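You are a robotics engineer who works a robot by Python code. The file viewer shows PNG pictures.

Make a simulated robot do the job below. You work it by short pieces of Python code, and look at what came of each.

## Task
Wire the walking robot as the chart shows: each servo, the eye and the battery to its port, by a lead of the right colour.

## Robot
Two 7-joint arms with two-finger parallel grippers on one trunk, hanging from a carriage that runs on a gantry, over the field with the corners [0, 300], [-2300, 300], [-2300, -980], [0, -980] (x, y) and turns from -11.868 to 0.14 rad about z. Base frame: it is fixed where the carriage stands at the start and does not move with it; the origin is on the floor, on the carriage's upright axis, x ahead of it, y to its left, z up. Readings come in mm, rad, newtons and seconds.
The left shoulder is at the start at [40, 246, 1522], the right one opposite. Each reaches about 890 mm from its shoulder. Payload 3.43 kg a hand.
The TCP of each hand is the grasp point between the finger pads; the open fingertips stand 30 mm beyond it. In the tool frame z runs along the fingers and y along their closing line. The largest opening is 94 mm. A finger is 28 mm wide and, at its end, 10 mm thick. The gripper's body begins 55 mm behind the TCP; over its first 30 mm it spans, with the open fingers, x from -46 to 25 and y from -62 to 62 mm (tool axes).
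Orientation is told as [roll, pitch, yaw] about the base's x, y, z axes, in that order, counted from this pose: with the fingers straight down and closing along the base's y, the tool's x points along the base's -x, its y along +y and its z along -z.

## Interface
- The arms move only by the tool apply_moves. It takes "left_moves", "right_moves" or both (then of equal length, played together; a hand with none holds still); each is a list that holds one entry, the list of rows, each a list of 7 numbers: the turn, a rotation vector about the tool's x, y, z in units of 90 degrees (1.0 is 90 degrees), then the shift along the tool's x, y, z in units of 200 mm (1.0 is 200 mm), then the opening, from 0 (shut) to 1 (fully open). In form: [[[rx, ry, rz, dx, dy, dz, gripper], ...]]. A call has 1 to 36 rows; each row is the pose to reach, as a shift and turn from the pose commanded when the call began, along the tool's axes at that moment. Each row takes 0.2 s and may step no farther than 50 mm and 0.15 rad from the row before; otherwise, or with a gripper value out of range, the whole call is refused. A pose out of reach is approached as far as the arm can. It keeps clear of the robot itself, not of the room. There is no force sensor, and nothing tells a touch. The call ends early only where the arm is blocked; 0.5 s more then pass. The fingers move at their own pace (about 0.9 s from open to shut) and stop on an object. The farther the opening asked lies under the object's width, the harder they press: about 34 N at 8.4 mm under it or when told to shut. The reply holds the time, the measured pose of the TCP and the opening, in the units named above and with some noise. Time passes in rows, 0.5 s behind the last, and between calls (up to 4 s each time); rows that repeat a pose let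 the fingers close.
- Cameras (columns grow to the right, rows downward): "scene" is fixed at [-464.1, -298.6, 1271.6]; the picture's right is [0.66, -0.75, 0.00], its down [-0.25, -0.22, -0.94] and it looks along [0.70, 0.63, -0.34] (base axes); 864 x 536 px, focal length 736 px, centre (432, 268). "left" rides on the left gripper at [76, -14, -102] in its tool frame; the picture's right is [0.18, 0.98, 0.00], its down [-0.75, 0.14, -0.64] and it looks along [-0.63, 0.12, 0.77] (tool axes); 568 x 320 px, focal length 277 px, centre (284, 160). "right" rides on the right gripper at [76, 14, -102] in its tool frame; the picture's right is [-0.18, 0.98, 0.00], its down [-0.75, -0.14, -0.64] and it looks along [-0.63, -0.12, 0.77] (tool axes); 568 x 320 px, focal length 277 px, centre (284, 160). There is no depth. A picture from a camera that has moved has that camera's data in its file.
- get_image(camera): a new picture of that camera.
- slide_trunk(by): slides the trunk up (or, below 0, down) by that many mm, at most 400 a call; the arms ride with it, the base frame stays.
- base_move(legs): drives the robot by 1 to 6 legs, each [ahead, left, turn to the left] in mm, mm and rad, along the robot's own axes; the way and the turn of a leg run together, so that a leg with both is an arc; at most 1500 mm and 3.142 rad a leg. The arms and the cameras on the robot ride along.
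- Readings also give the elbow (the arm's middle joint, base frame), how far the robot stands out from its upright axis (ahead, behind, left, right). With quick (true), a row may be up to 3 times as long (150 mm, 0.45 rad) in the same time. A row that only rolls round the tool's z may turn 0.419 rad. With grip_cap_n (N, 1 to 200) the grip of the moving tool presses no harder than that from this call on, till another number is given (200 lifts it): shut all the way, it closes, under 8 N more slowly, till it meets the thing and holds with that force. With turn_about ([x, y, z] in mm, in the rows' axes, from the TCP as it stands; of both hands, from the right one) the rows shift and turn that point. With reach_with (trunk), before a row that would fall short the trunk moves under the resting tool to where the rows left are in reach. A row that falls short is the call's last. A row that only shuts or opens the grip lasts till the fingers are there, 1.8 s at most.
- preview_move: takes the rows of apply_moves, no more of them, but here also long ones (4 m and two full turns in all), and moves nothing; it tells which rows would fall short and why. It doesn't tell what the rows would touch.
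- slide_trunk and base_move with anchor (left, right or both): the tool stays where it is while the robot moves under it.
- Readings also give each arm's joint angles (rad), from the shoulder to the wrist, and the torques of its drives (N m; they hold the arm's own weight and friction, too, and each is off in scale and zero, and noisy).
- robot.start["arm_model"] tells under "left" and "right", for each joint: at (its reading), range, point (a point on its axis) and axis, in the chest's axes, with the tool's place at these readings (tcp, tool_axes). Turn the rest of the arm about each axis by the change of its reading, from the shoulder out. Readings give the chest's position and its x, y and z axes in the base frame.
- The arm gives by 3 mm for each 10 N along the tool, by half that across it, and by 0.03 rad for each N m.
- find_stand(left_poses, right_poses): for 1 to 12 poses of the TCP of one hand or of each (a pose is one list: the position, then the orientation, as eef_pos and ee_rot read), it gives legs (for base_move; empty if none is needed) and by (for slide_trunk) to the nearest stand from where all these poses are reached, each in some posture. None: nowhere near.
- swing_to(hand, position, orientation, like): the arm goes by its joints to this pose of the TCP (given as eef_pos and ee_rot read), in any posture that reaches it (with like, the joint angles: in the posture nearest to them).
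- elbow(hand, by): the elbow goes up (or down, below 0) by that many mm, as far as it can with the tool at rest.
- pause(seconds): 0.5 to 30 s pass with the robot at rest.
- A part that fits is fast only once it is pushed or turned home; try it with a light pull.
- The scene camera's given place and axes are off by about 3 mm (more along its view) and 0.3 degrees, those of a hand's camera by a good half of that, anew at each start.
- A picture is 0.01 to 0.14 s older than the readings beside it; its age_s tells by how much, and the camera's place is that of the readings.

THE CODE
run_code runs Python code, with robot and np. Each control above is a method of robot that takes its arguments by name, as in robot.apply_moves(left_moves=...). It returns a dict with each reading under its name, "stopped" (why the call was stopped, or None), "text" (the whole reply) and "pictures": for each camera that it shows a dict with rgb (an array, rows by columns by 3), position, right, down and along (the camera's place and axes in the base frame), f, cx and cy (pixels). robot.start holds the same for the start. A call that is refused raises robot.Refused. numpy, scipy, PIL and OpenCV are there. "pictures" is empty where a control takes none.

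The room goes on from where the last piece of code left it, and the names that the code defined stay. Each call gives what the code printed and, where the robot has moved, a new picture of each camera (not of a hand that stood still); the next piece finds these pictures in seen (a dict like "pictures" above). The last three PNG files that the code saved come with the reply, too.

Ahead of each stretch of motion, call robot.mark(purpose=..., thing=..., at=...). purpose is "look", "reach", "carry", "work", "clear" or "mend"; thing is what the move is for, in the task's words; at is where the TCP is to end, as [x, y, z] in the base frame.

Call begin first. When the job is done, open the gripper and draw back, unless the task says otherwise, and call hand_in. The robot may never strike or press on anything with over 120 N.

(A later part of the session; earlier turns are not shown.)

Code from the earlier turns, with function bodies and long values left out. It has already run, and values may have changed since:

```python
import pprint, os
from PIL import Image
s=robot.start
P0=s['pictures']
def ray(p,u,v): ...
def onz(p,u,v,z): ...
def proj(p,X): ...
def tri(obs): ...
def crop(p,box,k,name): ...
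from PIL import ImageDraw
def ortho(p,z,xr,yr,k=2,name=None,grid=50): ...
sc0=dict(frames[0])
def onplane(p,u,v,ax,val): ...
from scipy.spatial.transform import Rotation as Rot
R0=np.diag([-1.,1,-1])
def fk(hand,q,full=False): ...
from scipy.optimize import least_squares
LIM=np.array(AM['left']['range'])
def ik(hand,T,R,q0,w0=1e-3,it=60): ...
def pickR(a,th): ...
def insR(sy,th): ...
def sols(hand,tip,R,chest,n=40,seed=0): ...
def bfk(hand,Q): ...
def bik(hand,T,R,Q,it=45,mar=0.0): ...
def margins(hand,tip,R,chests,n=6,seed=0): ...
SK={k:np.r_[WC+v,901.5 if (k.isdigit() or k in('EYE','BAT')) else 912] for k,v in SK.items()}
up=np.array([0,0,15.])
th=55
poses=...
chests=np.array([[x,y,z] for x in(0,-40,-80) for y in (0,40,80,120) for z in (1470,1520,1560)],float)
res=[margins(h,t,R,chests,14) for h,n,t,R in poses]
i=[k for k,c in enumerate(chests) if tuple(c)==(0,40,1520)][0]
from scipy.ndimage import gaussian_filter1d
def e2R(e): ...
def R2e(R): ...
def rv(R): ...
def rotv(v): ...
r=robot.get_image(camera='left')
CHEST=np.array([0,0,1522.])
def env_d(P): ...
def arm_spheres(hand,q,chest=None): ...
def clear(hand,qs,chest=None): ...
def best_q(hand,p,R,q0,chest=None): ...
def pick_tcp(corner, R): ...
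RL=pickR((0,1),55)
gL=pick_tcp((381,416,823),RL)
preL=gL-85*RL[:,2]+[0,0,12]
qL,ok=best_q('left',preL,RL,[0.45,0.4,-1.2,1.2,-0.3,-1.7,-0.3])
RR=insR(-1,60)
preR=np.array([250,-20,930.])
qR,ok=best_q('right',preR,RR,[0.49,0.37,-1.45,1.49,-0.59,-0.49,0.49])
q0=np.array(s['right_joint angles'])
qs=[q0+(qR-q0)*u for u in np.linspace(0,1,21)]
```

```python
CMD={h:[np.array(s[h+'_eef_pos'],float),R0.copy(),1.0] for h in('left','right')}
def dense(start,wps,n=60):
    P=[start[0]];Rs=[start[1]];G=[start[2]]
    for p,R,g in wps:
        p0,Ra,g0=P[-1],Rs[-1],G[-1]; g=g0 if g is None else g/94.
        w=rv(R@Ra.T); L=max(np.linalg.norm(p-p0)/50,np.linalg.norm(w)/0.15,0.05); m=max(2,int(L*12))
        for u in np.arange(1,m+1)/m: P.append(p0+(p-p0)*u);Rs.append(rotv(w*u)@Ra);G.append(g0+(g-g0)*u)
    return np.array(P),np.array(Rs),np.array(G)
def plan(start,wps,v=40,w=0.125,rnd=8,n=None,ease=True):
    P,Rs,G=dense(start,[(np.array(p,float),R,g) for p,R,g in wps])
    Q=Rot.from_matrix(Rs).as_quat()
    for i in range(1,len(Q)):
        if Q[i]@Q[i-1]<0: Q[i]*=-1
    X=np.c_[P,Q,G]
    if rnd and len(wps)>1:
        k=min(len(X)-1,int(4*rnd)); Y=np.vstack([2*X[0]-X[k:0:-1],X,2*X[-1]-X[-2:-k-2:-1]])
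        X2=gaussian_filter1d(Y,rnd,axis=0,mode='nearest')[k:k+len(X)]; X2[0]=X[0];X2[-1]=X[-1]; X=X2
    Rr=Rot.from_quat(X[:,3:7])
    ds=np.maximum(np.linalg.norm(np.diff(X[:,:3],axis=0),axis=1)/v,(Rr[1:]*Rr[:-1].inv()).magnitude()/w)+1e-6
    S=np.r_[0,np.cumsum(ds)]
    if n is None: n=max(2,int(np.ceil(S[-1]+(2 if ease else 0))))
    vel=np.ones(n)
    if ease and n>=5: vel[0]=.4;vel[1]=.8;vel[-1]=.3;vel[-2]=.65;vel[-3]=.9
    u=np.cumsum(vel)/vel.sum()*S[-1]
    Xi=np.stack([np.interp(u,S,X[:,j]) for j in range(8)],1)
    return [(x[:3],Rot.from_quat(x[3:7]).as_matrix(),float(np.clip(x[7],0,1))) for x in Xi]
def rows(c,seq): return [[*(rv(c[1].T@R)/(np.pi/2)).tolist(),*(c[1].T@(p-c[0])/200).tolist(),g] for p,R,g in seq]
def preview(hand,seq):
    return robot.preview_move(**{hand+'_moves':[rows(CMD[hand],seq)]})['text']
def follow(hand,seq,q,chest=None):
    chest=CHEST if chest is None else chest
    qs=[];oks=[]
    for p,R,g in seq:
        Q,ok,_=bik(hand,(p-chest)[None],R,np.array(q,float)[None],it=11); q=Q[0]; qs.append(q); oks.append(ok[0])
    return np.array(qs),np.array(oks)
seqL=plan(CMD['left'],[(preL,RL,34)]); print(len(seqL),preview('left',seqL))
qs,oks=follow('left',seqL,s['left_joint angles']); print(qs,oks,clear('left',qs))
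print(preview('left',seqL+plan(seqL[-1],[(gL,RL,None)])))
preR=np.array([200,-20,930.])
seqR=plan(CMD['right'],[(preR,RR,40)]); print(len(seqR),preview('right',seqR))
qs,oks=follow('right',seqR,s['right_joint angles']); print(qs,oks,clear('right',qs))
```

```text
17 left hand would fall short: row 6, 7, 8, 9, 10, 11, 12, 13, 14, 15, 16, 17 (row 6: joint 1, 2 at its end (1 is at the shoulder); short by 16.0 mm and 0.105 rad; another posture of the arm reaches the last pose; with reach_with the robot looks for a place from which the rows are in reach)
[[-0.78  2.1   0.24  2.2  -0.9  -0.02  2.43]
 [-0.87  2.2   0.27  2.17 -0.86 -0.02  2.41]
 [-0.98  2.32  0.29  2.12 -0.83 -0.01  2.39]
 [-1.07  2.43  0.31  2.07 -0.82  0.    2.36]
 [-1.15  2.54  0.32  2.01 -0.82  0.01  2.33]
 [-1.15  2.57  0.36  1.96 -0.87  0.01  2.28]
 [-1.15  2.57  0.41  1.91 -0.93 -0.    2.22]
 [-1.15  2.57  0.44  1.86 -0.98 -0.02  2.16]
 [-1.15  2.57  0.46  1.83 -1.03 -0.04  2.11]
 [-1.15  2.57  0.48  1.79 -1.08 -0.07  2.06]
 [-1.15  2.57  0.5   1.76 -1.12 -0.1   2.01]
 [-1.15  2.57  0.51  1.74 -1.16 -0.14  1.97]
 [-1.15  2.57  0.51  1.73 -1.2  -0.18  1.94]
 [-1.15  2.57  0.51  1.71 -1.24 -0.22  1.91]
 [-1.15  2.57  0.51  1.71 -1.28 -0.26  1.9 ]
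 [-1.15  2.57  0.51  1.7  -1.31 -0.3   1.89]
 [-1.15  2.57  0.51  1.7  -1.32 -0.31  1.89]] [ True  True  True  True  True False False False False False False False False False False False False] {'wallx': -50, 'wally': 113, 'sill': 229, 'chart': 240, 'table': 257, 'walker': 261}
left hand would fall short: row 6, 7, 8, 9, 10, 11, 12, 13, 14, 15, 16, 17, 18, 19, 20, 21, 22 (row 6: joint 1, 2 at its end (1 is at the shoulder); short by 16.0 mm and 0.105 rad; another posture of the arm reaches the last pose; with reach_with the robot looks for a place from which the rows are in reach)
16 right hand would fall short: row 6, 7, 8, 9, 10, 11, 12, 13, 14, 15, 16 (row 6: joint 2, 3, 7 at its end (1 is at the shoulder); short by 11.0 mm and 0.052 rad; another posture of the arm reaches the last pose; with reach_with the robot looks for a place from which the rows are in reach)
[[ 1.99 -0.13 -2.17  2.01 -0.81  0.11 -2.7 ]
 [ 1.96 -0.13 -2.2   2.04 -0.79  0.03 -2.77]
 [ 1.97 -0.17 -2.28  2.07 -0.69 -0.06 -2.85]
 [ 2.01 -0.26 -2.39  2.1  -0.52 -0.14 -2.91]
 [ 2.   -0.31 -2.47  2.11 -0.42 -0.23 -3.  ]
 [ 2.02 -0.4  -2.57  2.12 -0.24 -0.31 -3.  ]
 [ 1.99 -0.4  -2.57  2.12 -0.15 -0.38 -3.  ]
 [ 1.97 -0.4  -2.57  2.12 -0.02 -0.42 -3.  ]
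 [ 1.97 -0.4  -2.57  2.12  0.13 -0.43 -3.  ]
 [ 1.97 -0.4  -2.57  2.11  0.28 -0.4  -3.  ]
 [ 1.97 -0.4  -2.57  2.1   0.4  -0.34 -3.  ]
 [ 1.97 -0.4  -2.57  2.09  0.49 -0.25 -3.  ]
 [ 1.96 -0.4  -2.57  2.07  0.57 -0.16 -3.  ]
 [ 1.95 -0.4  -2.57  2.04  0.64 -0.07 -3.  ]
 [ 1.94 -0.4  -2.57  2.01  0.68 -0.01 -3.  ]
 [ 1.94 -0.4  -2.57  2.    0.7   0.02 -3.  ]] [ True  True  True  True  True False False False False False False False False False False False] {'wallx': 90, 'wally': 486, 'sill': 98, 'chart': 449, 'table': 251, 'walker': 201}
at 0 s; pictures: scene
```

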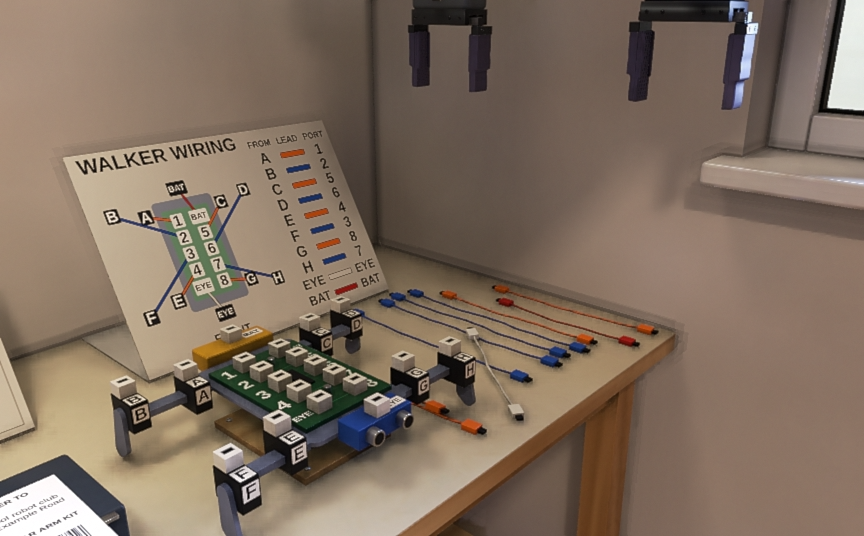

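```python
q0=np.array(s['left_joint angles']); out=[]
for x in (300,340,370):
  for y in (290,330):
    for z in (960,1000):
      for t in (20,35,50):
        R=pickR((0,1),t); p=np.array([x,y,z],float)
        q,ok=best_q('left',p,R,[0.45,0.5,-1.2,1.4,-0.3,-1.5,-0.3])
        if not ok: continue
        qs=[q0+(q-q0)*u for u in np.linspace(0,1,13)]; c=clear('left',qs)
        out.append((min(c.values()),x,y,z,t,q,c))
out.sort(key=lambda a:-a[0])
for o in out[:14]: print(o)
q0=np.array(s['right_joint angles']); out=[]
for x in (150,200,250):
  for y in (-20,30):
    for z in (930,980):
        p=np.array([x,y,z],float)
        q,ok=best_q('right',p,RR,[0.45,0.62,-1.45,1.74,-0.57,-0.5,0.48])
        qs=[q0+(q-q0)*u for u in np.linspace(0,1,13)]; c=clear('right',qs)
        print(p,q,ok,c)
```

```text
(64, 300, 290, 960, 20, array([-0.27,  0.44, -0.33,  1.87, -0.3 , -1.61, -0.84]), {'wallx': 97, 'wally': 64, 'sill': 149, 'chart': 135, 'table': 109, 'walker': 141})
(64, 300, 290, 1000, 20, array([-0.3 ,  0.44, -0.33,  2.  , -0.11, -1.71, -1.02]), {'wallx': 89, 'wally': 64, 'sill': 158, 'chart': 162, 'table': 149, 'walker': 163})
(64, 300, 330, 960, 20, array([-0.32,  0.43, -0.19,  1.87, -0.39, -1.56, -0.87]), {'wallx': 92, 'wally': 64, 'sill': 183, 'chart': 127, 'table': 109, 'walker': 141})
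(64, 300, 330, 1000, 20, array([-0.36,  0.41, -0.16,  2.  , -0.2 , -1.66, -1.08]), {'wallx': 82, 'wally': 64, 'sill': 190, 'chart': 154, 'table': 149, 'walker': 163})
(64, 340, 290, 960, 20, array([-0.17,  0.39, -0.32,  1.78, -0.32, -1.62, -0.88]), {'wallx': 82, 'wally': 64, 'sill': 129, 'chart': 127, 'table': 109, 'walker': 173})
(64, 340, 290, 1000, 20, array([-0.19,  0.4 , -0.32,  1.91, -0.12, -1.72, -1.07]), {'wallx': 70, 'wally': 64, 'sill': 139, 'chart': 155, 'table': 149, 'walker': 197})
(64, 340, 330, 960, 20, array([-0.21,  0.39, -0.19,  1.78, -0.41, -1.58, -0.9 ]), {'wallx': 76, 'wally': 64, 'sill': 165, 'chart': 119, 'table': 109, 'walker': 173})
(64, 340, 330, 1000, 20, array([-0.24,  0.37, -0.16,  1.9 , -0.2 , -1.68, -1.12]), {'wallx': 64, 'wally': 64, 'sill': 173, 'chart': 147, 'table': 149, 'walker': 197})
(64, 370, 290, 960, 20, array([-0.09,  0.36, -0.31,  1.7 , -0.34, -1.62, -0.89]), {'wallx': 69, 'wally': 64, 'sill': 118, 'chart': 122, 'table': 109, 'walker': 199})
(64, 370, 330, 960, 20, array([-0.12,  0.37, -0.19,  1.7 , -0.43, -1.58, -0.91]), {'wallx': 65, 'wally': 64, 'sill': 157, 'chart': 115, 'table': 109, 'walker': 199})
(63, 300, 290, 960, 35, array([-0.02,  0.61, -0.8 ,  1.79, -0.07, -1.78, -0.69]), {'wallx': 98, 'wally': 63, 'sill': 115, 'chart': 111, 'table': 110, 'walker': 134})
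(63, 300, 290, 960, 50, array([ 0.2 ,  0.6 , -1.13,  1.65,  0.  , -1.96, -0.57]), {'wallx': 102, 'wally': 63, 'sill': 92, 'chart': 77, 'table': 106, 'walker': 126})
(63, 300, 290, 1000, 35, array([-0.04,  0.64, -0.77,  1.92,  0.01, -1.87, -0.78]), {'wallx': 93, 'wally': 63, 'sill': 120, 'chart': 137, 'table': 150, 'walker': 160})
(63, 300, 330, 960, 35, array([-0.1 ,  0.65, -0.67,  1.8 , -0.14, -1.72, -0.71]), {'wallx': 96, 'wally': 63, 'sill': 145, 'chart': 105, 'table': 110, 'walker': 134})
[150. -20. 930.] [ 0.23  0.68 -1.47  1.88 -0.37 -0.64  0.3 ] True {'wallx': 65, 'wally': 525, 'sill': 62, 'chart': 433, 'table': 119, 'walker': 105}
[150. -20. 980.] [ 0.27  0.73 -1.46  2.05 -0.46 -0.73  0.42] True {'wallx': 65, 'wally': 534, 'sill': 87, 'chart': 454, 'table': 158, 'walker': 127}
[150.  30. 930.] [ 0.24  0.55 -1.48  1.82 -0.38 -0.71  0.33] True {'wallx': 65, 'wally': 508, 'sill': 70, 'chart': 409, 'table': 90, 'walker': 71}
[150.  30. 980.] [ 0.29  0.59 -1.47  1.98 -0.49 -0.8   0.47] True {'wallx': 65, 'wally': 521, 'sill': 94, 'chart': 432, 'table': 137, 'walker': 99}
[200. -20. 930.] [ 0.34  0.65 -1.45  1.82 -0.49 -0.58  0.41] True {'wallx': 65, 'wally': 523, 'sill': 40, 'chart': 438, 'table': 119, 'walker': 130}
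[200. -20. 980.] [ 0.4   0.7  -1.45  1.98 -0.59 -0.65  0.55] True {'wallx': 65, 'wally': 533, 'sill': 56, 'chart': 461, 'table': 158, 'walker': 148}
[200.  30. 930.] [ 0.35  0.52 -1.46  1.75 -0.5  -0.64  0.44] True {'wallx': 66, 'wally': 509, 'sill': 43, 'chart': 414, 'table': 90, 'walker': 103}
[200.  30. 980.] [ 0.42  0.56 -1.47  1.91 -0.61 -0.71  0.6 ] True {'wallx': 65, 'wally': 521, 'sill': 61, 'chart': 438, 'table': 137, 'walker': 116}
[250. -20. 930.] [ 0.45  0.62 -1.45  1.74 -0.57 -0.5   0.48] True {'wallx': 65, 'wally': 520, 'sill': 4, 'chart': 442, 'table': 119, 'walker': 163}
[250. -20. 980.] [ 0.53  0.67 -1.46  1.9  -0.66 -0.55  0.63] True {'wallx': 65, 'wally': 531, 'sill': 24, 'chart': 466, 'table': 158, 'walker': 177}
[250.  30. 930.] [ 0.46  0.49 -1.46  1.67 -0.59 -0.55  0.51] True {'wallx': 66, 'wally': 507, 'sill': 8, 'chart': 418, 'table': 90, 'walker': 137}
[250.  30. 980.] [ 0.54  0.53 -1.48  1.83 -0.68 -0.61  0.68] True {'wallx': 65, 'wally': 519, 'sill': 30, 'chart': 443, 'table': 137, 'walker': 146}
at 0 s; pictures: none, as the robot has not moved
```

```python
LOG=[]
def status(r):
    global LAST
    LAST=r
    for h in('left','right'):
        p=np.array(r[h+'_eef_pos']);R=e2R(r[h+'_ee_rot'])
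        print(h[0],p,'err',(p-CMD[h][0]).round(1),(rv(R@CMD[h][1].T)*1000).round(),'op',r[h+'_opening'],'q',np.array(r[h+'_joint angles']))
    if r['stopped']: print('STOPPED',r['stopped'])
    print('t',r['t'],'chest',r['chest position'])
def swing(hand,p,R,like):
    r=robot.swing_to(hand=hand,position=[float(v) for v in p],orientation=R2e(R).tolist(),like=[float(v) for v in like])
    CMD[hand][0]=np.array(p,float);CMD[hand][1]=R.copy(); status(r); return r
pR=np.array([150,10,980.]); qR,ok=best_q('right',pR,RR,[0.29,0.59,-1.47,1.98,-0.49,-0.8,0.47])
robot.mark(purpose='reach',thing='orange lead (its hanging plug)',at=pR.tolist())
r=swing('right',pR,RR,qR)
pL=np.array([340,300,960.]); RL1=pickR((0,1),35); qL,ok=best_q('left',pL,RL1,[0.0,0.6,-0.8,1.7,-0.1,-1.7,-0.7])
q0=np.array(r['left_joint angles']); print(qL,clear('left',[q0+(qL-q0)*u for u in np.linspace(0,1,15)]))
robot.mark(purpose='reach',thing='orange lead',at=pL.tolist())
r=swing('left',pL,RL1,qL)
print(r['text'])
```

```text
l [ 335.1  387.7 1184.6] err [0.1 0.  0. ] [ 0.  0. -1.] op 93.9 q [-0.72  2.04  0.24  2.22 -0.94 -0.02  2.44]
r [150.4  10.7 980.4] err [0.4 0.7 0.4] [-1.  3. -3.] op 94.0 q [ 0.24  0.64 -1.42  2.01 -0.51 -0.78  0.43]
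t 4.2 chest [-1.2, -0.1, 1520.4]
[ 0.04  0.57 -0.77  1.7  -0.01 -1.76 -0.81] {'wallx': 80, 'wally': 63, 'sill': 97, 'chart': 106, 'table': 110, 'walker': 168}
l [340.6 300.4 959.9] err [ 0.6  0.4 -0.1] [-3.  2. -2.] op 93.9 q [ 0.03  0.57 -0.74  1.71 -0.06 -1.75 -0.79]
r [150.1  10.6 980.3] err [0.1 0.6 0.3] [0. 2. 1.] op 94.0 q [ 0.24  0.64 -1.42  2.01 -0.51 -0.78  0.43]
t 8.4 chest [-1.3, -0.1, 1520.6]
t: 8.4
left_eef_pos: [340.6, 300.4, 959.9]
left_ee_rot: [-0.002, 0.608, -1.574]
left_opening: 93.9
left_joint angles: [0.033, 0.569, -0.745, 1.707, -0.056, -1.754, -0.791]
left_joint torques: [8.33, 7.17, 1.28, 7.86, 0.33, -0.32, -0.15]
left_elbow: [73.0, 408.9, 1227.2]
right_eef_pos: [150.1, 10.6, 980.3]
right_ee_rot: [0.002, -0.524, 1.571]
right_opening: 94.0
right_joint angles: [0.239, 0.642, -1.417, 2.009, -0.506, -0.784, 0.431]
right_joint torques: [5.49, 2.27, 1.33, 4.79, 0.66, 0.56, 0.03]
right_elbow: [110.6, -424.4, 1241.7]
trunk travel left (down, up): [-675.0, 106.0]
robot x, y, heading: [-1.2, 5.9, 0.003]
stands out: [402.0, 94.0, 494.0, 494.0]
chest position: [-1.3, -0.1, 1520.6]
chest axes: [[1.0, 0.0, 0.0], [0.0, 1.0, 0.0], [0.0, 0.0, 1.0]]
at 8 s; pictures: scene, right, left
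```

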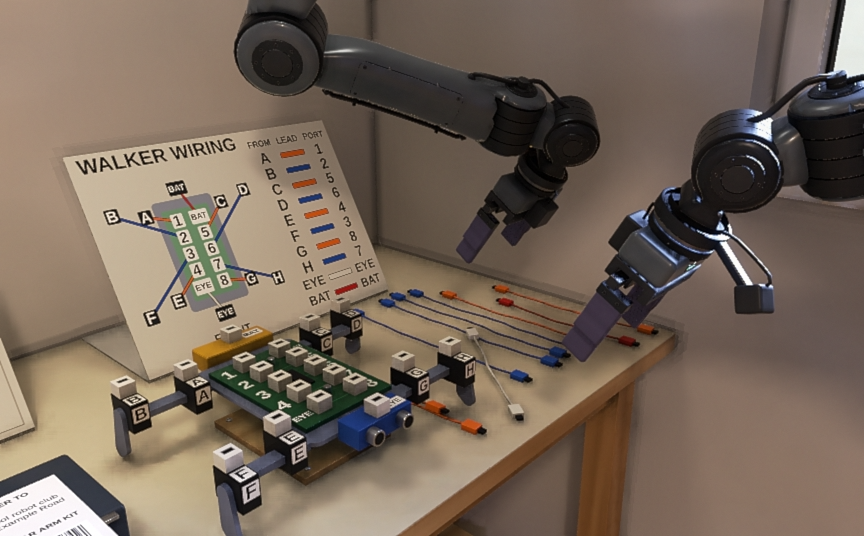

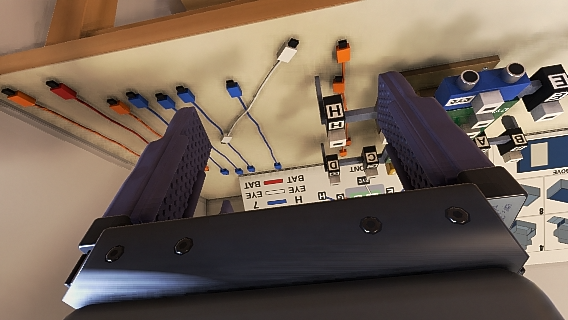

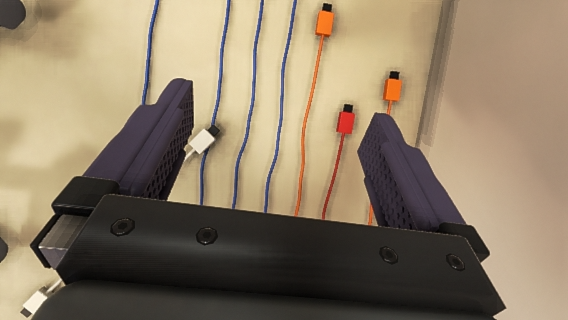

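```python
def grab(cam,n=4):
    fr=[robot.get_image(camera=cam)['pictures'][cam] for i in range(n)]
    p=dict(fr[0]); p['rgb']=np.mean([f['rgb'] for f in fr],0).round().astype(np.uint8)
    p['position']=np.mean([f['position'] for f in fr],0); p['sd']=np.std([f['position'] for f in fr],0)
    M=np.mean([np.column_stack([f['right'],f['down'],f['along']]) for f in fr],0); U,_,V=np.linalg.svd(M); M=U@V
    p['right'],p['down'],p['along']=M.T; p['cam']=cam
    return p
V1={c:grab(c,6) for c in('left','right','scene')}
for c in V1: print(c,V1[c]['position'],V1[c]['sd'])
crop(V1['left'],(170,0,430,180),6,'a.png')
crop(V1['right'],(200,20,568,220),4.5,'b.png')
crop(V1['scene'],(540,130,820,380),4,'c.png')
```

```text
left [ 327.3  303.6 1086.3] [0. 0. 0.]
right [ 135.2 -108.1 1030.4] [0. 0. 0.]
scene [-464.1 -298.6 1271.6] [0. 0. 0.]
at 8 s; pictures: a.png, b.png, c.png
```

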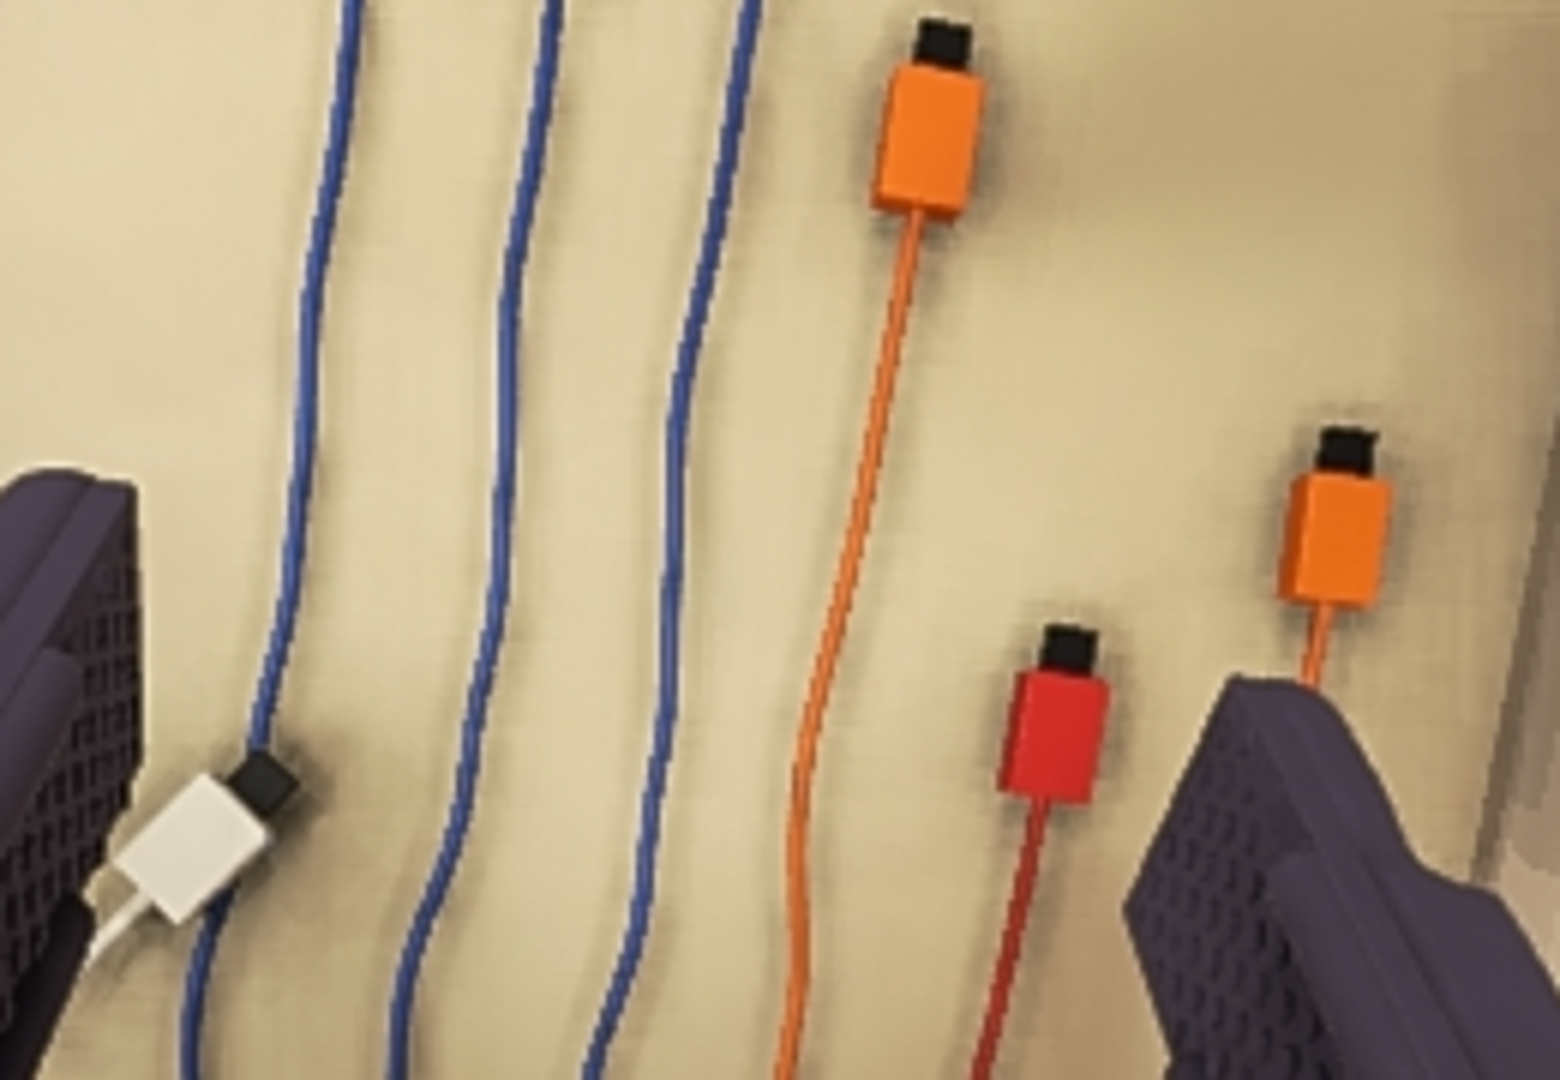

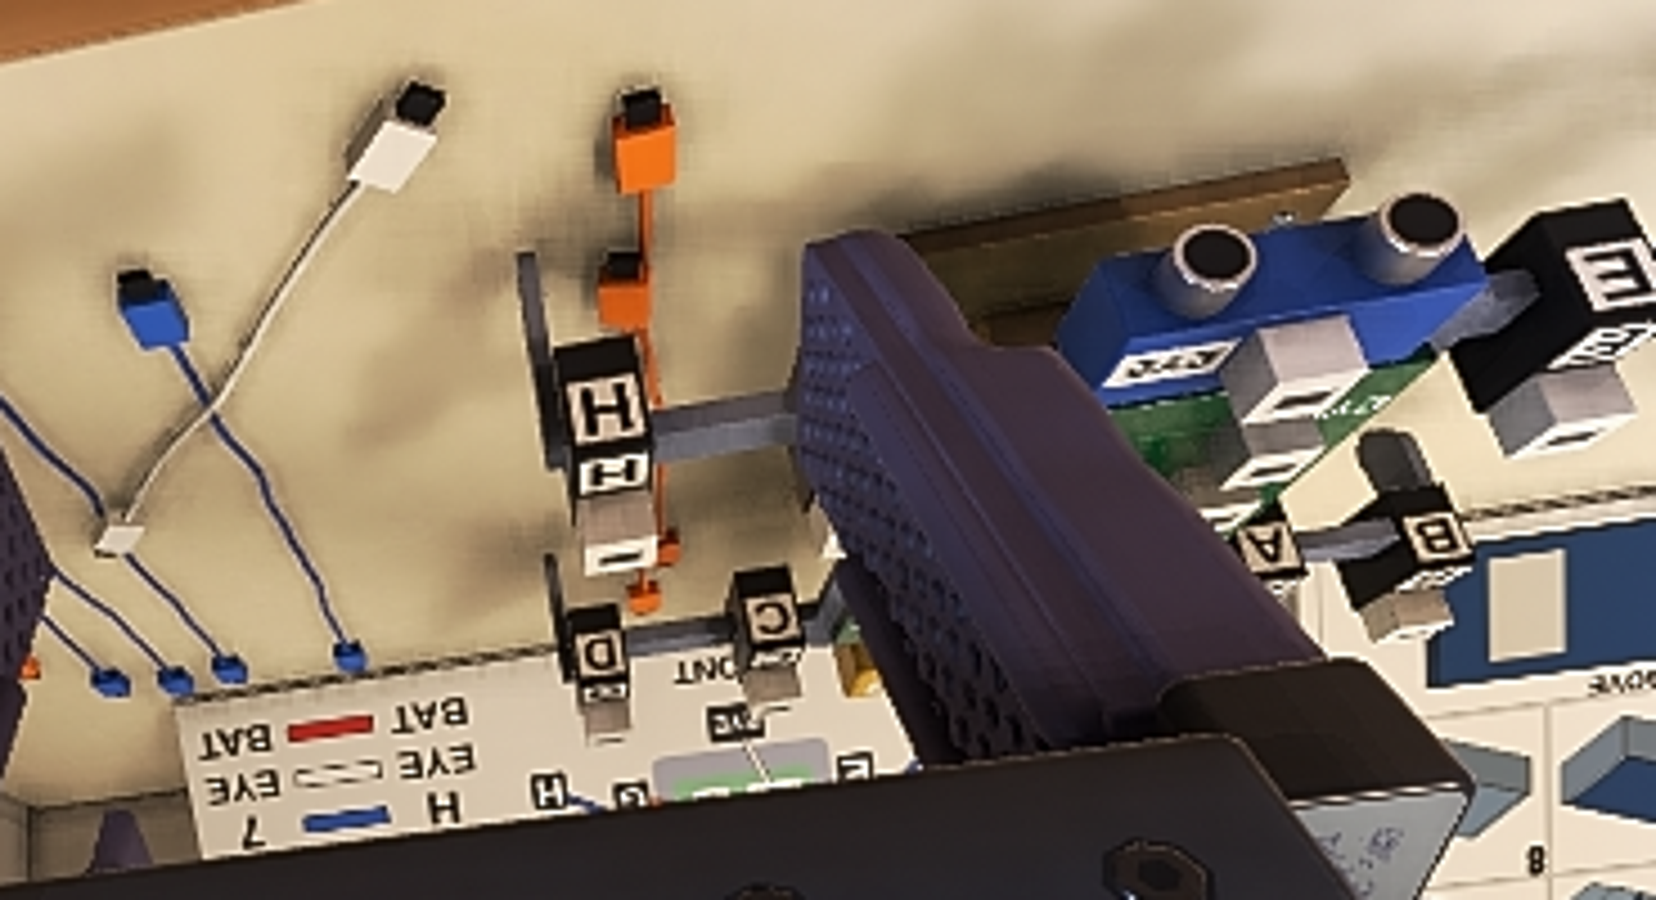

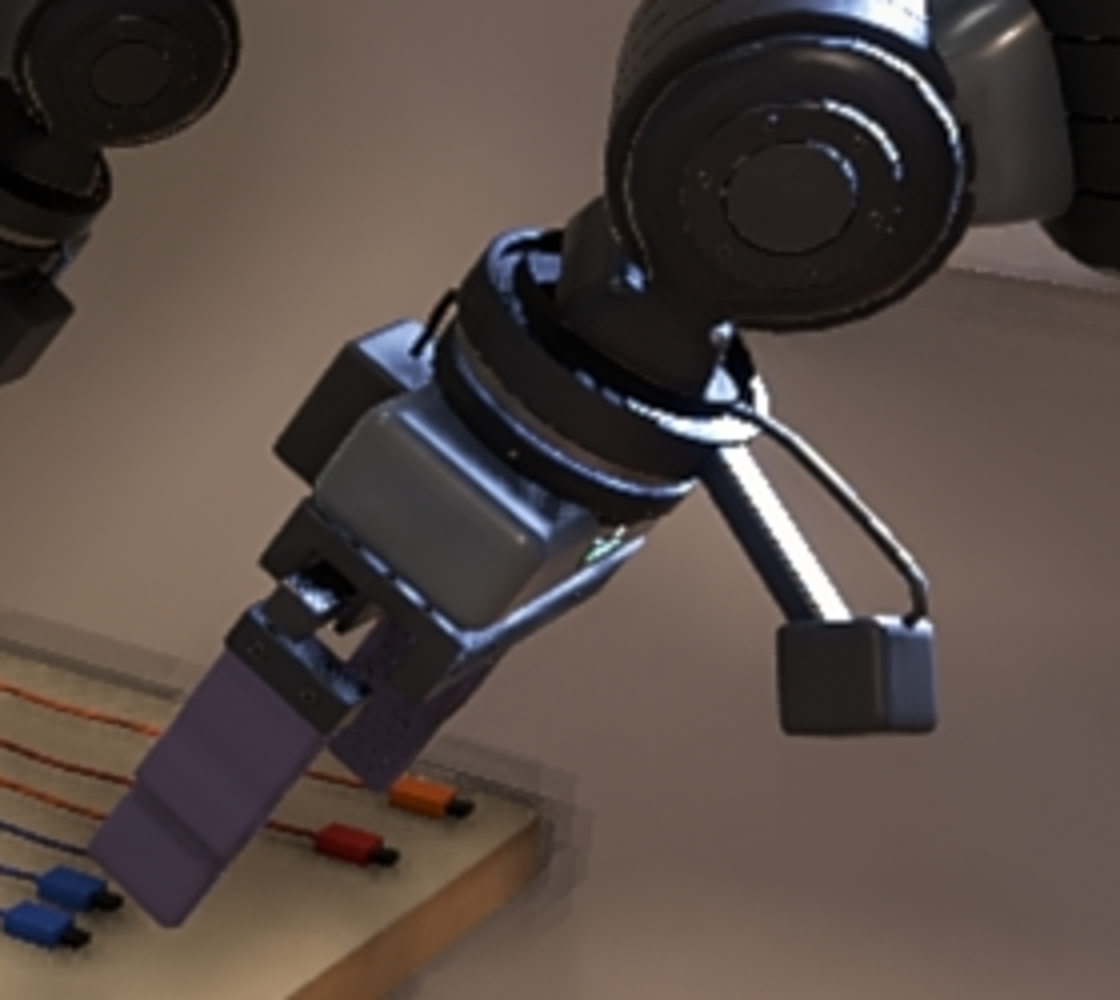

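```python
from scipy.ndimage import map_coordinates, gaussian_filter
CAL={c:np.zeros(6) for c in('left','right','scene')}   # shift (cam axes, mm), turn (cam axes, rad)
def fix(p,cal=None):
    cal=CAL[p['cam']] if cal is None else cal
    M=np.column_stack([p['right'],p['down'],p['along']]); U,_,V=np.linalg.svd(M); M=U@V
    q=dict(p); q['position']=np.array(p['position'])+M@cal[:3]; M=M@rotv(cal[3:]); q['right'],q['down'],q['along']=M.T
    return q
for c in P0: P0[c]['cam']=c
sc0['cam']='scene'
# a box = (centre, R, half)
SG=np.array([[i,j,k] for i in(-1,1) for j in(-1,1) for k in(-1,1)],float)
EDG=[(ax,sa,sb) for ax in range(3) for sa in(-1,1) for sb in(-1,1)]
def hidden(o,X,boxes,eps=0.25):
    h=np.zeros(len(X),bool)
    for c,R,hf in boxes:
        hf=np.maximum(np.array(hf)-eps,0.01); oo=(o-c)@R; d=(X-o)@R; d=np.where(np.abs(d)<1e-9,1e-9,d)
        t1=(-hf-oo)/d;t2=(hf-oo)/d; tn=np.minimum(t1,t2).max(1); tf=np.maximum(t1,t2).min(1)
        h|=(tn<tf)&(tn<1)&(tf>0)
    return h
def samples(p,boxes,occ=(),step=2.0,crease=True,flat=()):
    out=[]; o=p['position']
    for bi,(c,R,hf) in enumerate(boxes):
        hf=np.array(hf); oo=(o-c)@R
        for ax,sa,sb in EDG:
            a,b=[i for i in range(3) if i!=ax]
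            fa=oo[a]*sa>hf[a]; fb=oo[b]*sb>hf[b]
            if bi in flat:
                if ax==2 or sb<0: continue
            elif not(fa or fb) or (fa and fb and not crease): continue
            l0=np.zeros(3);l0[a]=sa;l0[b]=sb;l1=l0.copy();l0[ax]=-1;l1[ax]=1
            uv=proj(p,np.array([c+R@(l0*hf),c+R@(l1*hf)])); L=np.linalg.norm(uv[1]-uv[0])
            if L<3 or L>2000: continue
            n=max(1,int((L-2)/step)); m=min(1.3/L,0.3); us=m+(1-2*m)*(np.arange(n)+.5)/n
            l=l0+(l1-l0)*us[:,None]; X=c+(l*hf)@R.T
            vis=~hidden(o,X,[bb for k,bb in enumerate(boxes) if k not in flat]+list(occ))
            t=(uv[1]-uv[0])/L
            for li in l[vis]: out.append((bi,li,np.array([-t[1],t[0]]),fa and fb and bi not in flat))
    return out
def getf(p):
    if 'F' not in p: p['F']=np.sqrt(p['rgb'].astype(float)/255)**2*255
    return p['F']
def find_edges(p,boxes,S,rad=2.5,thr=6):
    if not S: return None
    F=getf(p); bi=np.array([a[0] for a in S]); l=np.array([a[1] for a in S]); n=np.array([a[2] for a in S]); cr=np.array([a[3] for a in S])
    X=pts3(boxes,bi,l); uv=proj(p,X); ss=np.arange(-rad-1,rad+1.01,0.125); t=np.c_[n[:,1],-n[:,0]]
    prof=0
    for k in(-0.7,0,0.7):
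        g=uv[:,None]+n[:,None]*ss[None,:,None]+k*t[:,None]-0.5
        prof=prof+np.stack([map_coordinates(F[...,ch],[g[...,1],g[...,0]],order=1,mode='nearest') for ch in range(3)],-1)/3
    d=gaussian_filter1d(prof,3.5,axis=1,order=1)*8; G=np.linalg.norm(d,axis=2)
    pk=(G[:,1:-1]>=G[:,:-2])&(G[:,1:-1]>G[:,2:])&(np.abs(ss[1:-1])<=rad)
    sc=np.where(pk,G[:,1:-1]*np.exp(-0.5*(ss[1:-1]/(rad*0.7))**2),0); i=sc.argmax(1)+1; ar=np.arange(len(i))
    a,b,c=G[ar,i-1],G[ar,i],G[ar,i+1]; off=ss[i]+0.125*np.clip(0.5*(a-c)/np.minimum(a-2*b+c,-1e-9),-1,1)
    H,W=F.shape[:2]; ok=(sc.max(1)>0)&(b>thr)&(uv[:,0]>2)&(uv[:,0]<W-2)&(uv[:,1]>2)&(uv[:,1]<H-2)
    w=np.clip(b/25,0.3,1)*np.where(cr,0.6,1)
    return dict(bi=bi[ok],l=l[ok],n=n[ok],uv=(uv+n*off[:,None])[ok],w=w[ok],tot=len(ok))
def pts3(boxes,bi,l):
    C=np.array([b[0] for b in boxes]);R=np.array([b[1] for b in boxes]);H=np.array([b[2] for b in boxes])
    return C[bi]+np.einsum('nij,nj->ni',R[bi],l*H[bi])
def eres(p,boxes,E):
    if E is None or len(E['bi'])==0: return np.zeros(0)
    return ((proj(p,pts3(boxes,E['bi'],E['l']))-E['uv'])*E['n']).sum(1)*E['w']
def overlay(p,boxes,box=None,k=8,occ=(),flat=(),col=(0,255,0),pad=12,flip=False,extra=None):
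    if box is None:
        uv=proj(p,np.vstack([c+(SG*np.array(h))@R.T for c,R,h in boxes])); box=(*np.floor(uv.min(0)-pad).astype(int),*np.ceil(uv.max(0)+pad).astype(int))
    box=tuple(int(v) for v in box)
    im=Image.fromarray(p['rgb']).crop(box); im=im.resize((int(im.width*k),int(im.height*k)),Image.BICUBIC); d=ImageDraw.Draw(im)
    S=samples(p,boxes,occ,step=1.5,flat=flat) if len(boxes) else []
    if S:
        for u,v in (proj(p,pts3(boxes,np.array([a[0] for a in S]),np.array([a[1] for a in S])))-box[:2])*k: d.ellipse([u-1,v-1,u+1,v+1],fill=col)
    if extra is not None:
        for u,v in (proj(p,np.atleast_2d(extra))-box[:2])*k: d.ellipse([u-3,v-3,u+3,v+3],outline=(255,0,255))
    return im.rotate(180) if flip else im
def sheet(ims,name,W=1500):
    x=y=h=0;pos=[]
    for im in ims:
        if x+im.width>W and x>0: x=0;y+=h+4;h=0
        pos.append((x,y));x+=im.width+4;h=max(h,im.height)
    S=Image.new('RGB',(max(p[0]+i.width for p,i in zip(pos,ims)),y+h))
    for p,im in zip(pos,ims): S.paste(im,p)
    S.save(name)
# plug frame: x width, y toward the tongue, z thickness; origin at the body's centre
PD=np.array([13.,20,8,8,7,4.]) # body w,l,t ; tongue w,l,t
def plug(c,R,D=None):
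    D=PD if D is None else D
    return [(np.array(c),R,D[:3]/2),(c+R[:,1]*(D[1]+D[4])/2,R,D[3:]/2)]
def Rz(a): return rotv([0,0,a])
L1,R1,S1=V1['left'],V1['right'],V1['scene']
for n,obs in dict(o380=[(L1,324.7,23.5),(S1,449,295)],red=[(L1,346,122.5),(S1,505.7,302.3)],o456=[(L1,393,90),(S1,500.5,289.3)],
   wn=[(R1,287,54),(S1,516.3,410.5)],on1=[(R1,343.5,53.5),(S1,471.5,426.5)],on2=[(R1,338.5,85.5),(S1,435,407)],bn=[(R1,234.5,90.5),(S1,519.5,375.5)],
   H=[(R1,338,143.5),(S1,449.7,340.3)],eye=[(R1,490,110),(S1,377.3,398.5)],E=[(R1,548.5,117.5),(S1,277,416.3)]).items(): print(n,tri(obs))
```

```text
o380 (array([375.16, 410.64, 830.44]), [array([-0.2, -0.6]), array([0.3, 0.1])])
red (array([410.76, 325.54, 830.22]), [array([0.3, 0.5]), array([-0.3,  0. ])])
o456 (array([449.79, 363.41, 830.89]), [array([-0.3, -0.5]), array([ 0.3, -0. ])])
wn (array([149.58, 117.97, 833.59]), [array([0.1, 0.9]), array([0.3, 0.7])])
on1 (array([ 91.71, 136.65, 831.17]), [array([0. , 1.4]), array([0.5, 1.2])])
on2 (array([ 95.62, 193.84, 831.22]), [array([-0. ,  1.4]), array([0.5, 1.4])])
bn (array([220.06, 163.21, 833.49]), [array([0.1, 1.3]), array([0.4, 1.2])])
H (array([109.84, 184.78, 912.94]), [array([-0.2,  2.2]), array([0.3, 2.2])])
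eye (array([-33.85, 153.88, 913.37]), [array([-0.2,  1.5]), array([0.3, 1.4])])
E (array([-116.77,  200.91,  911.84]), [array([-0.3,  1.7]), array([0.4, 2. ])])
at 8 s; pictures: none, as the robot has not moved
```

```python
MOUNT={}
for h in('left','right'):
    p=V1[h]; T=np.array(LAST[h+'_eef_pos']); R=e2R(LAST[h+'_ee_rot']); M=np.column_stack([p['right'],p['down'],p['along']])
    print(h,R.T@(p['position']-T),'\n',(R.T@M).round(4).tolist())
    p=P0[h]; T=np.array(s[h+'_eef_pos']); R=e2R(s[h+'_ee_rot']); M=np.column_stack([p['right'],p['down'],p['along']])
    print(h,R.T@(p['position']-T),'\n',(R.T@M).round(4).tolist())
r=robot.get_image(camera='left'); print(r['pictures']['left']['position'],r['pictures']['left']['right'].tolist(), r['pictures']['left']['f'])
# point-based start
PTS=dict(o380=[(L1,324.7,23.5),(S1,449,295),(P0['left'],297.5,33)],red=[(L1,346,122.5),(S1,505.7,302.3),(P0['left'],240,45.3),(P0['right'],478,24)],
   o456=[(L1,393,90),(S1,500.5,289.3),(P0['left'],260,74.3),(P0['right'],496.5,46)],
   o456n=[(sc0,645.7,329.2),(P0['left'],107,52),(P0['right'],343.8,78)],redn=[(sc0,627,341),(P0['left'],100,17),(P0['right'],343,47.6)],
   wn=[(R1,287,53),(S1,516.3,410.5)],on1=[(R1,343.2,52.5),(S1,471.5,426.5)],on2=[(R1,338.5,85),(S1,435,407)],bn=[(R1,234.2,89.7),(S1,519.5,375.5)],
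   H=[(R1,338,143.5),(S1,449.7,340.3)],eye=[(R1,490,109.5),(S1,377.3,398.5)],E=[(R1,548.5,117.3),(S1,277,416.3)])
def f(x):
    cal={c:x[6*i:6*i+6] for i,c in enumerate(CAL)}; X=x[18:].reshape(-1,3); res=[]
    for (n,obs),Xi in zip(PTS.items(),X):
        for p,u,v in obs: res+=list((proj(fix(p,cal[p['cam']]),Xi)-[u,v])/0.5)
        if n not in('H','eye','E'): res.append((Xi[2]-X[0,2])/1)
    for c in cal: res+=list(cal[c][:3]/(3 if c=='scene' else 1.5))+list(cal[c][3:]/(0.005 if c=='scene' else 0.003))
    return np.array(res)
x0=np.r_[np.zeros(18),np.ravel([tri(o)[0] for o in PTS.values()])]
o=least_squares(f,x0,x_scale='jac'); print(o.cost)
for i,c in enumerate(CAL): CAL[c]=o.x[6*i:6*i+6]; print(c,CAL[c][:3],CAL[c][3:]*1000)
X0=dict(zip(PTS,o.x[18:].reshape(-1,3))); pprint.pprint(X0)
```

```text
left [  74.79  -13.51 -101.92] 
 [[0.1851, -0.7526, -0.6319], [0.9827, 0.142, 0.1187], [0.0004, -0.643, 0.7659]]
left [  75.19  -14.48 -101.4 ] 
 [[0.1841, -0.7528, -0.6321], [0.983, 0.141, 0.1183], [0.0, -0.643, 0.7658]]
right [  77.7    15.13 -102.74] 
 [[-0.1847, -0.7538, -0.6306], [0.9828, -0.1419, -0.1182], [-0.0004, -0.6416, 0.7671]]
right [  75.9    11.9  -103.01] 
 [[-0.1812, -0.7521, -0.6338], [0.9834, -0.1375, -0.1182], [0.0017, -0.6446, 0.7644]]
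[ 327.3  303.6 1086.3] [0.9832, 0.1501, 0.1038] 277.1
10.561196370703092
left [ 0.26 -1.83 -0.86] [ 3.99  0.54 -1.55]
right [-2.15  0.41 -0.91] [ 0.04 -1.41 -0.46]
scene [-2.6   3.93 -2.3 ] [-0.42 -0.03  1.56]
{'E': array([-118.93,  204.49,  908.26]),
 'H': array([111.21, 189.86, 908.38]),
 'bn': array([225.87, 170.72, 824.5 ]),
 'eye': array([-35.24, 157.47, 909.28]),
 'o380': array([376.59, 416.34, 824.14]),
 'o456': array([453.66, 368.17, 823.82]),
 'o456n': array([463.51, 116.49, 824.  ]),
 'on1': array([ 93.01, 141.56, 824.  ]),
 'on2': array([ 96.97, 199.58, 824.51]),
 'red': array([412.55, 329.52, 823.67]),
 'redn': array([409.92, 117.71, 824.04]),
 'wn': array([152.58, 123.78, 825.18])}
at 8 s; pictures: none, as the robot has not moved
```

```python
def nomM(h):
    sg=1 if h=='left' else -1
    r_=np.array([0.184*sg,0.983,0]);a_=np.array([-0.6322,0.1182*sg,0.7657]);r_/=np.linalg.norm(r_);a_-=r_*(a_@r_);a_/=np.linalg.norm(a_)
    return np.array([76,-14.*sg,-102]),np.column_stack([r_,np.cross(a_,r_),a_])
def fingers(T,R,op):
    out=[]
    for sg in(-1,1):
        out.append((T+R@[0,sg*(op/2+5),18],R,np.array([14,5,12.])))
        out.append((T+R@[0,sg*(op/2+7.5),-19],R,np.array([16,7.5,25.])))
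    return out
def toolview(p):
    q=dict(p); q['position'],M=nomM(p['cam']); q['right'],q['down'],q['along']=M.T; return q
ims=[]
for h,b1,b2 in(('left',(130,60,220,180),(345,100,435,220)),('right',(135,90,225,210),(365,55,455,175))):
    p=toolview(V1[h]); F=fingers(np.zeros(3),np.eye(3),94)
    ims+=[overlay(p,F,b1,6),overlay(p,F,b2,6)]
sheet(ims,'a.png',1200)
ims=[]
for n in('o380','red','o456'):
    B=plug(X0[n]-[0,0,4],Rz(0))
    ims+=[overlay(fix(L1),B,k=10,pad=6),overlay(fix(S1),B,k=10,pad=6)]
sheet(ims,'b.png')
```

```text
at 8 s; pictures: a.png, b.png
```

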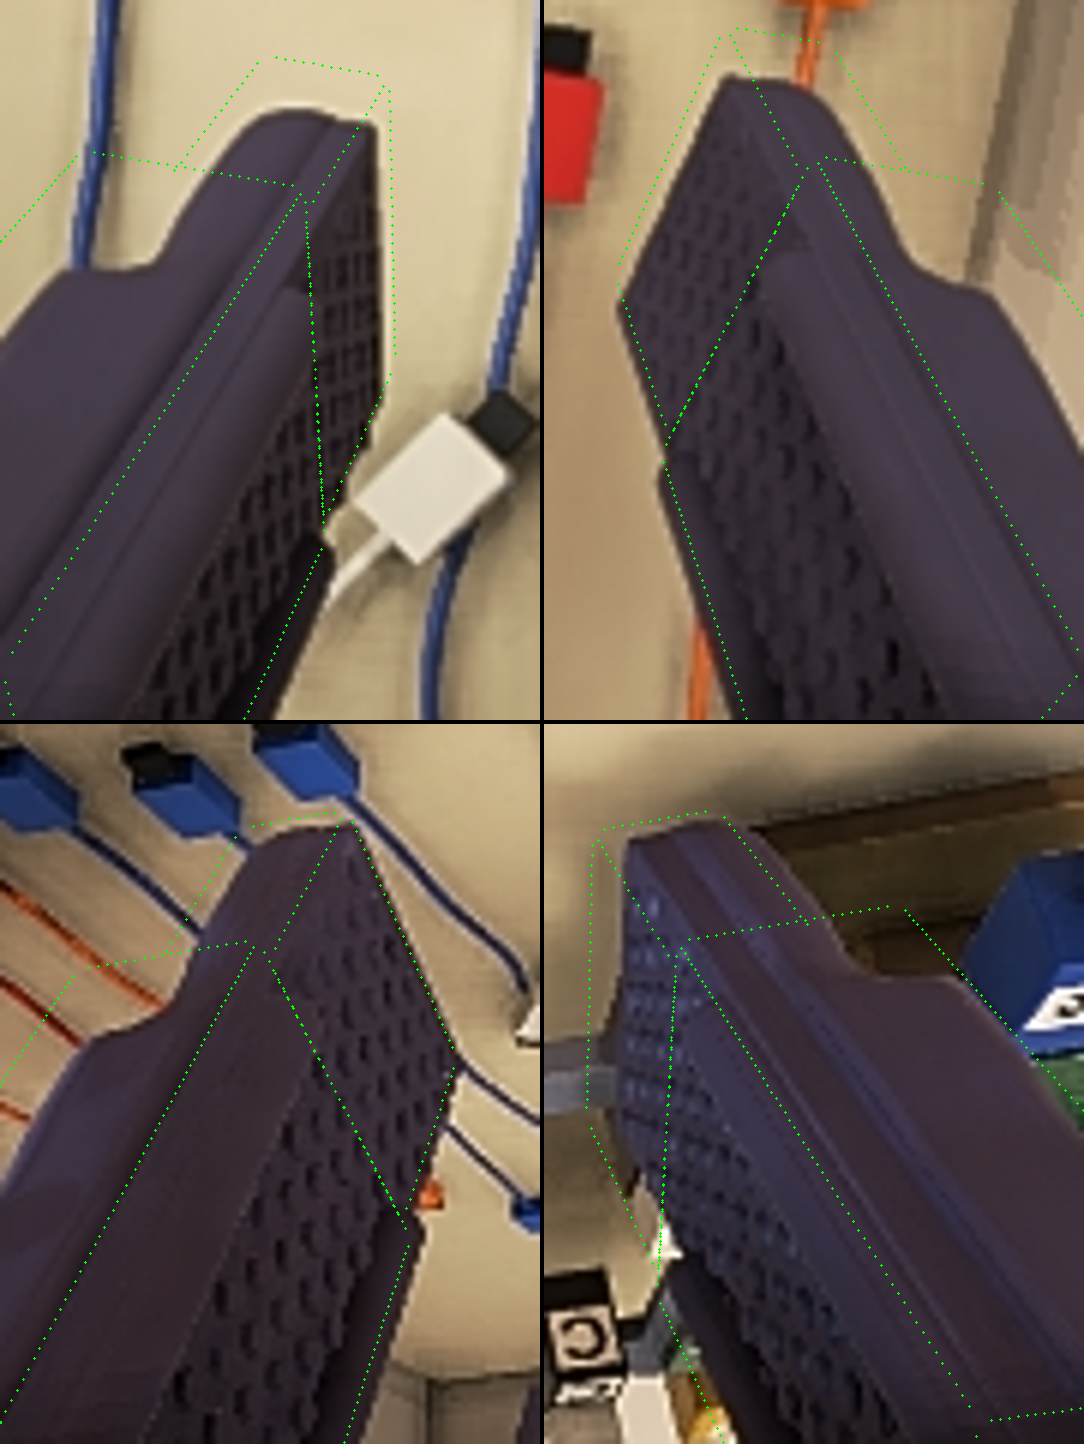

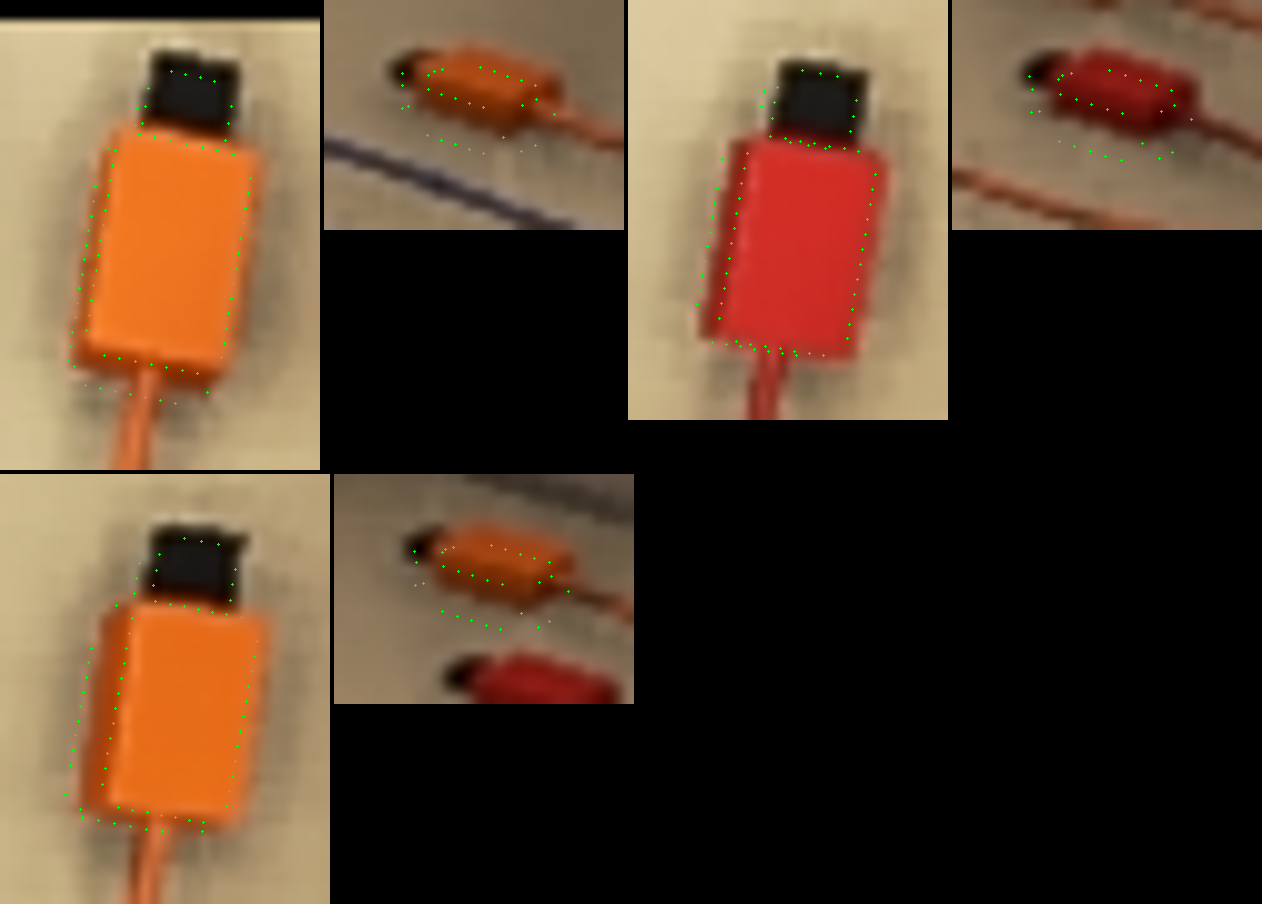

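```python
READ=[]
def go(left=None,right=None,hold=0,quiet=False,**kw):
    seqs={h:list(q) for h,q in(('left',left),('right',right)) if q is not None}
    n=max(len(q) for q in seqs.values())+hold
    for h in seqs: seqs[h]+= [seqs[h][-1]]*(n-len(seqs[h]))
    assert n<=36,n
    r=robot.apply_moves(**{h+'_moves':[rows(CMD[h],q)] for h,q in seqs.items()},**kw)
    for h,q in seqs.items(): CMD[h]=[q[-1][0].copy(),q[-1][1].copy(),q[-1][2]]
    global LAST; LAST=r; READ.append({k:v for k,v in r.items() if k not in('pictures',)})
    if not quiet or r['stopped']: status(r)
    return r
def check(hand,seq):
    qs,oks=follow(hand,seq,LAST[hand+'_joint angles'],np.array(LAST['chest position']))
    m=np.minimum(qs-LIM[:,0],LIM[:,1]-qs)
    print(hand,len(seq),'rows ok',oks.all(),'margin %.2f j%d'%(m.min(),m.min(0).argmin()+1),clear(hand,qs,np.array(LAST['chest position'])),'|',preview(hand,seq))
def views(cams=('left','right','scene'),n=4):
    V={c:grab(c,n) for c in cams}
    for c in V:
        if c!='scene': V[c]['T']=np.array(LAST[c+'_eef_pos']);V[c]['R']=e2R(LAST[c+'_ee_rot']);V[c]['op']=LAST[c+'_opening'];V[c]['cmd']=[CMD[c][0].copy(),CMD[c][1].copy()]
    return V
for h in('left','right'):
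    V1[h]['T']=np.array(LAST[h+'_eef_pos']);V1[h]['R']=e2R(LAST[h+'_ee_rot']);V1[h]['op']=94;V1[h]['cmd']=[CMD[h][0].copy(),CMD[h][1].copy()]
    P0[h]['T']=np.array(s[h+'_eef_pos']);P0[h]['R']=e2R(s[h+'_ee_rot']);P0[h]['op']=94;P0[h]['cmd']=[P0[h]['T'],R0]
RL=pickR((0,1),55)
gL=pick_tcp((376.5,413,821),RL); preL=gL-55*RL[:,2]+[0,0,8]
seq=plan(CMD['left'],[(preL,RL,30)]); check('left',seq+plan(seq[-1],[(gL,RL,None)]))
robot.mark(purpose='reach',thing='orange lead',at=preL.tolist())
r=go(left=seq)
V2=views(); crop(V2['left'],(150,0,450,220),5,'a.png')
```

```text
left 9 rows ok True margin 0.25 j6 {'wallx': 62, 'wally': 237, 'sill': 88, 'chart': 98, 'table': 3, 'walker': 166} | every row is in reach
l [376.8 350.5 888.9] err [ 0.3 -0.9 -0.3] [ 0. -5.  1.] op 30.2 q [ 0.36  0.46 -1.16  1.13 -0.07 -1.69 -0.57]
r [150.   10.6 980.3] err [0.  0.6 0.3] [0. 2. 1.] op 94.0 q [ 0.24  0.64 -1.42  2.01 -0.5  -0.78  0.43]
t 9.8 chest [-1.3, -0.1, 1520.6]
at 10 s; pictures: scene, left, a.png
```

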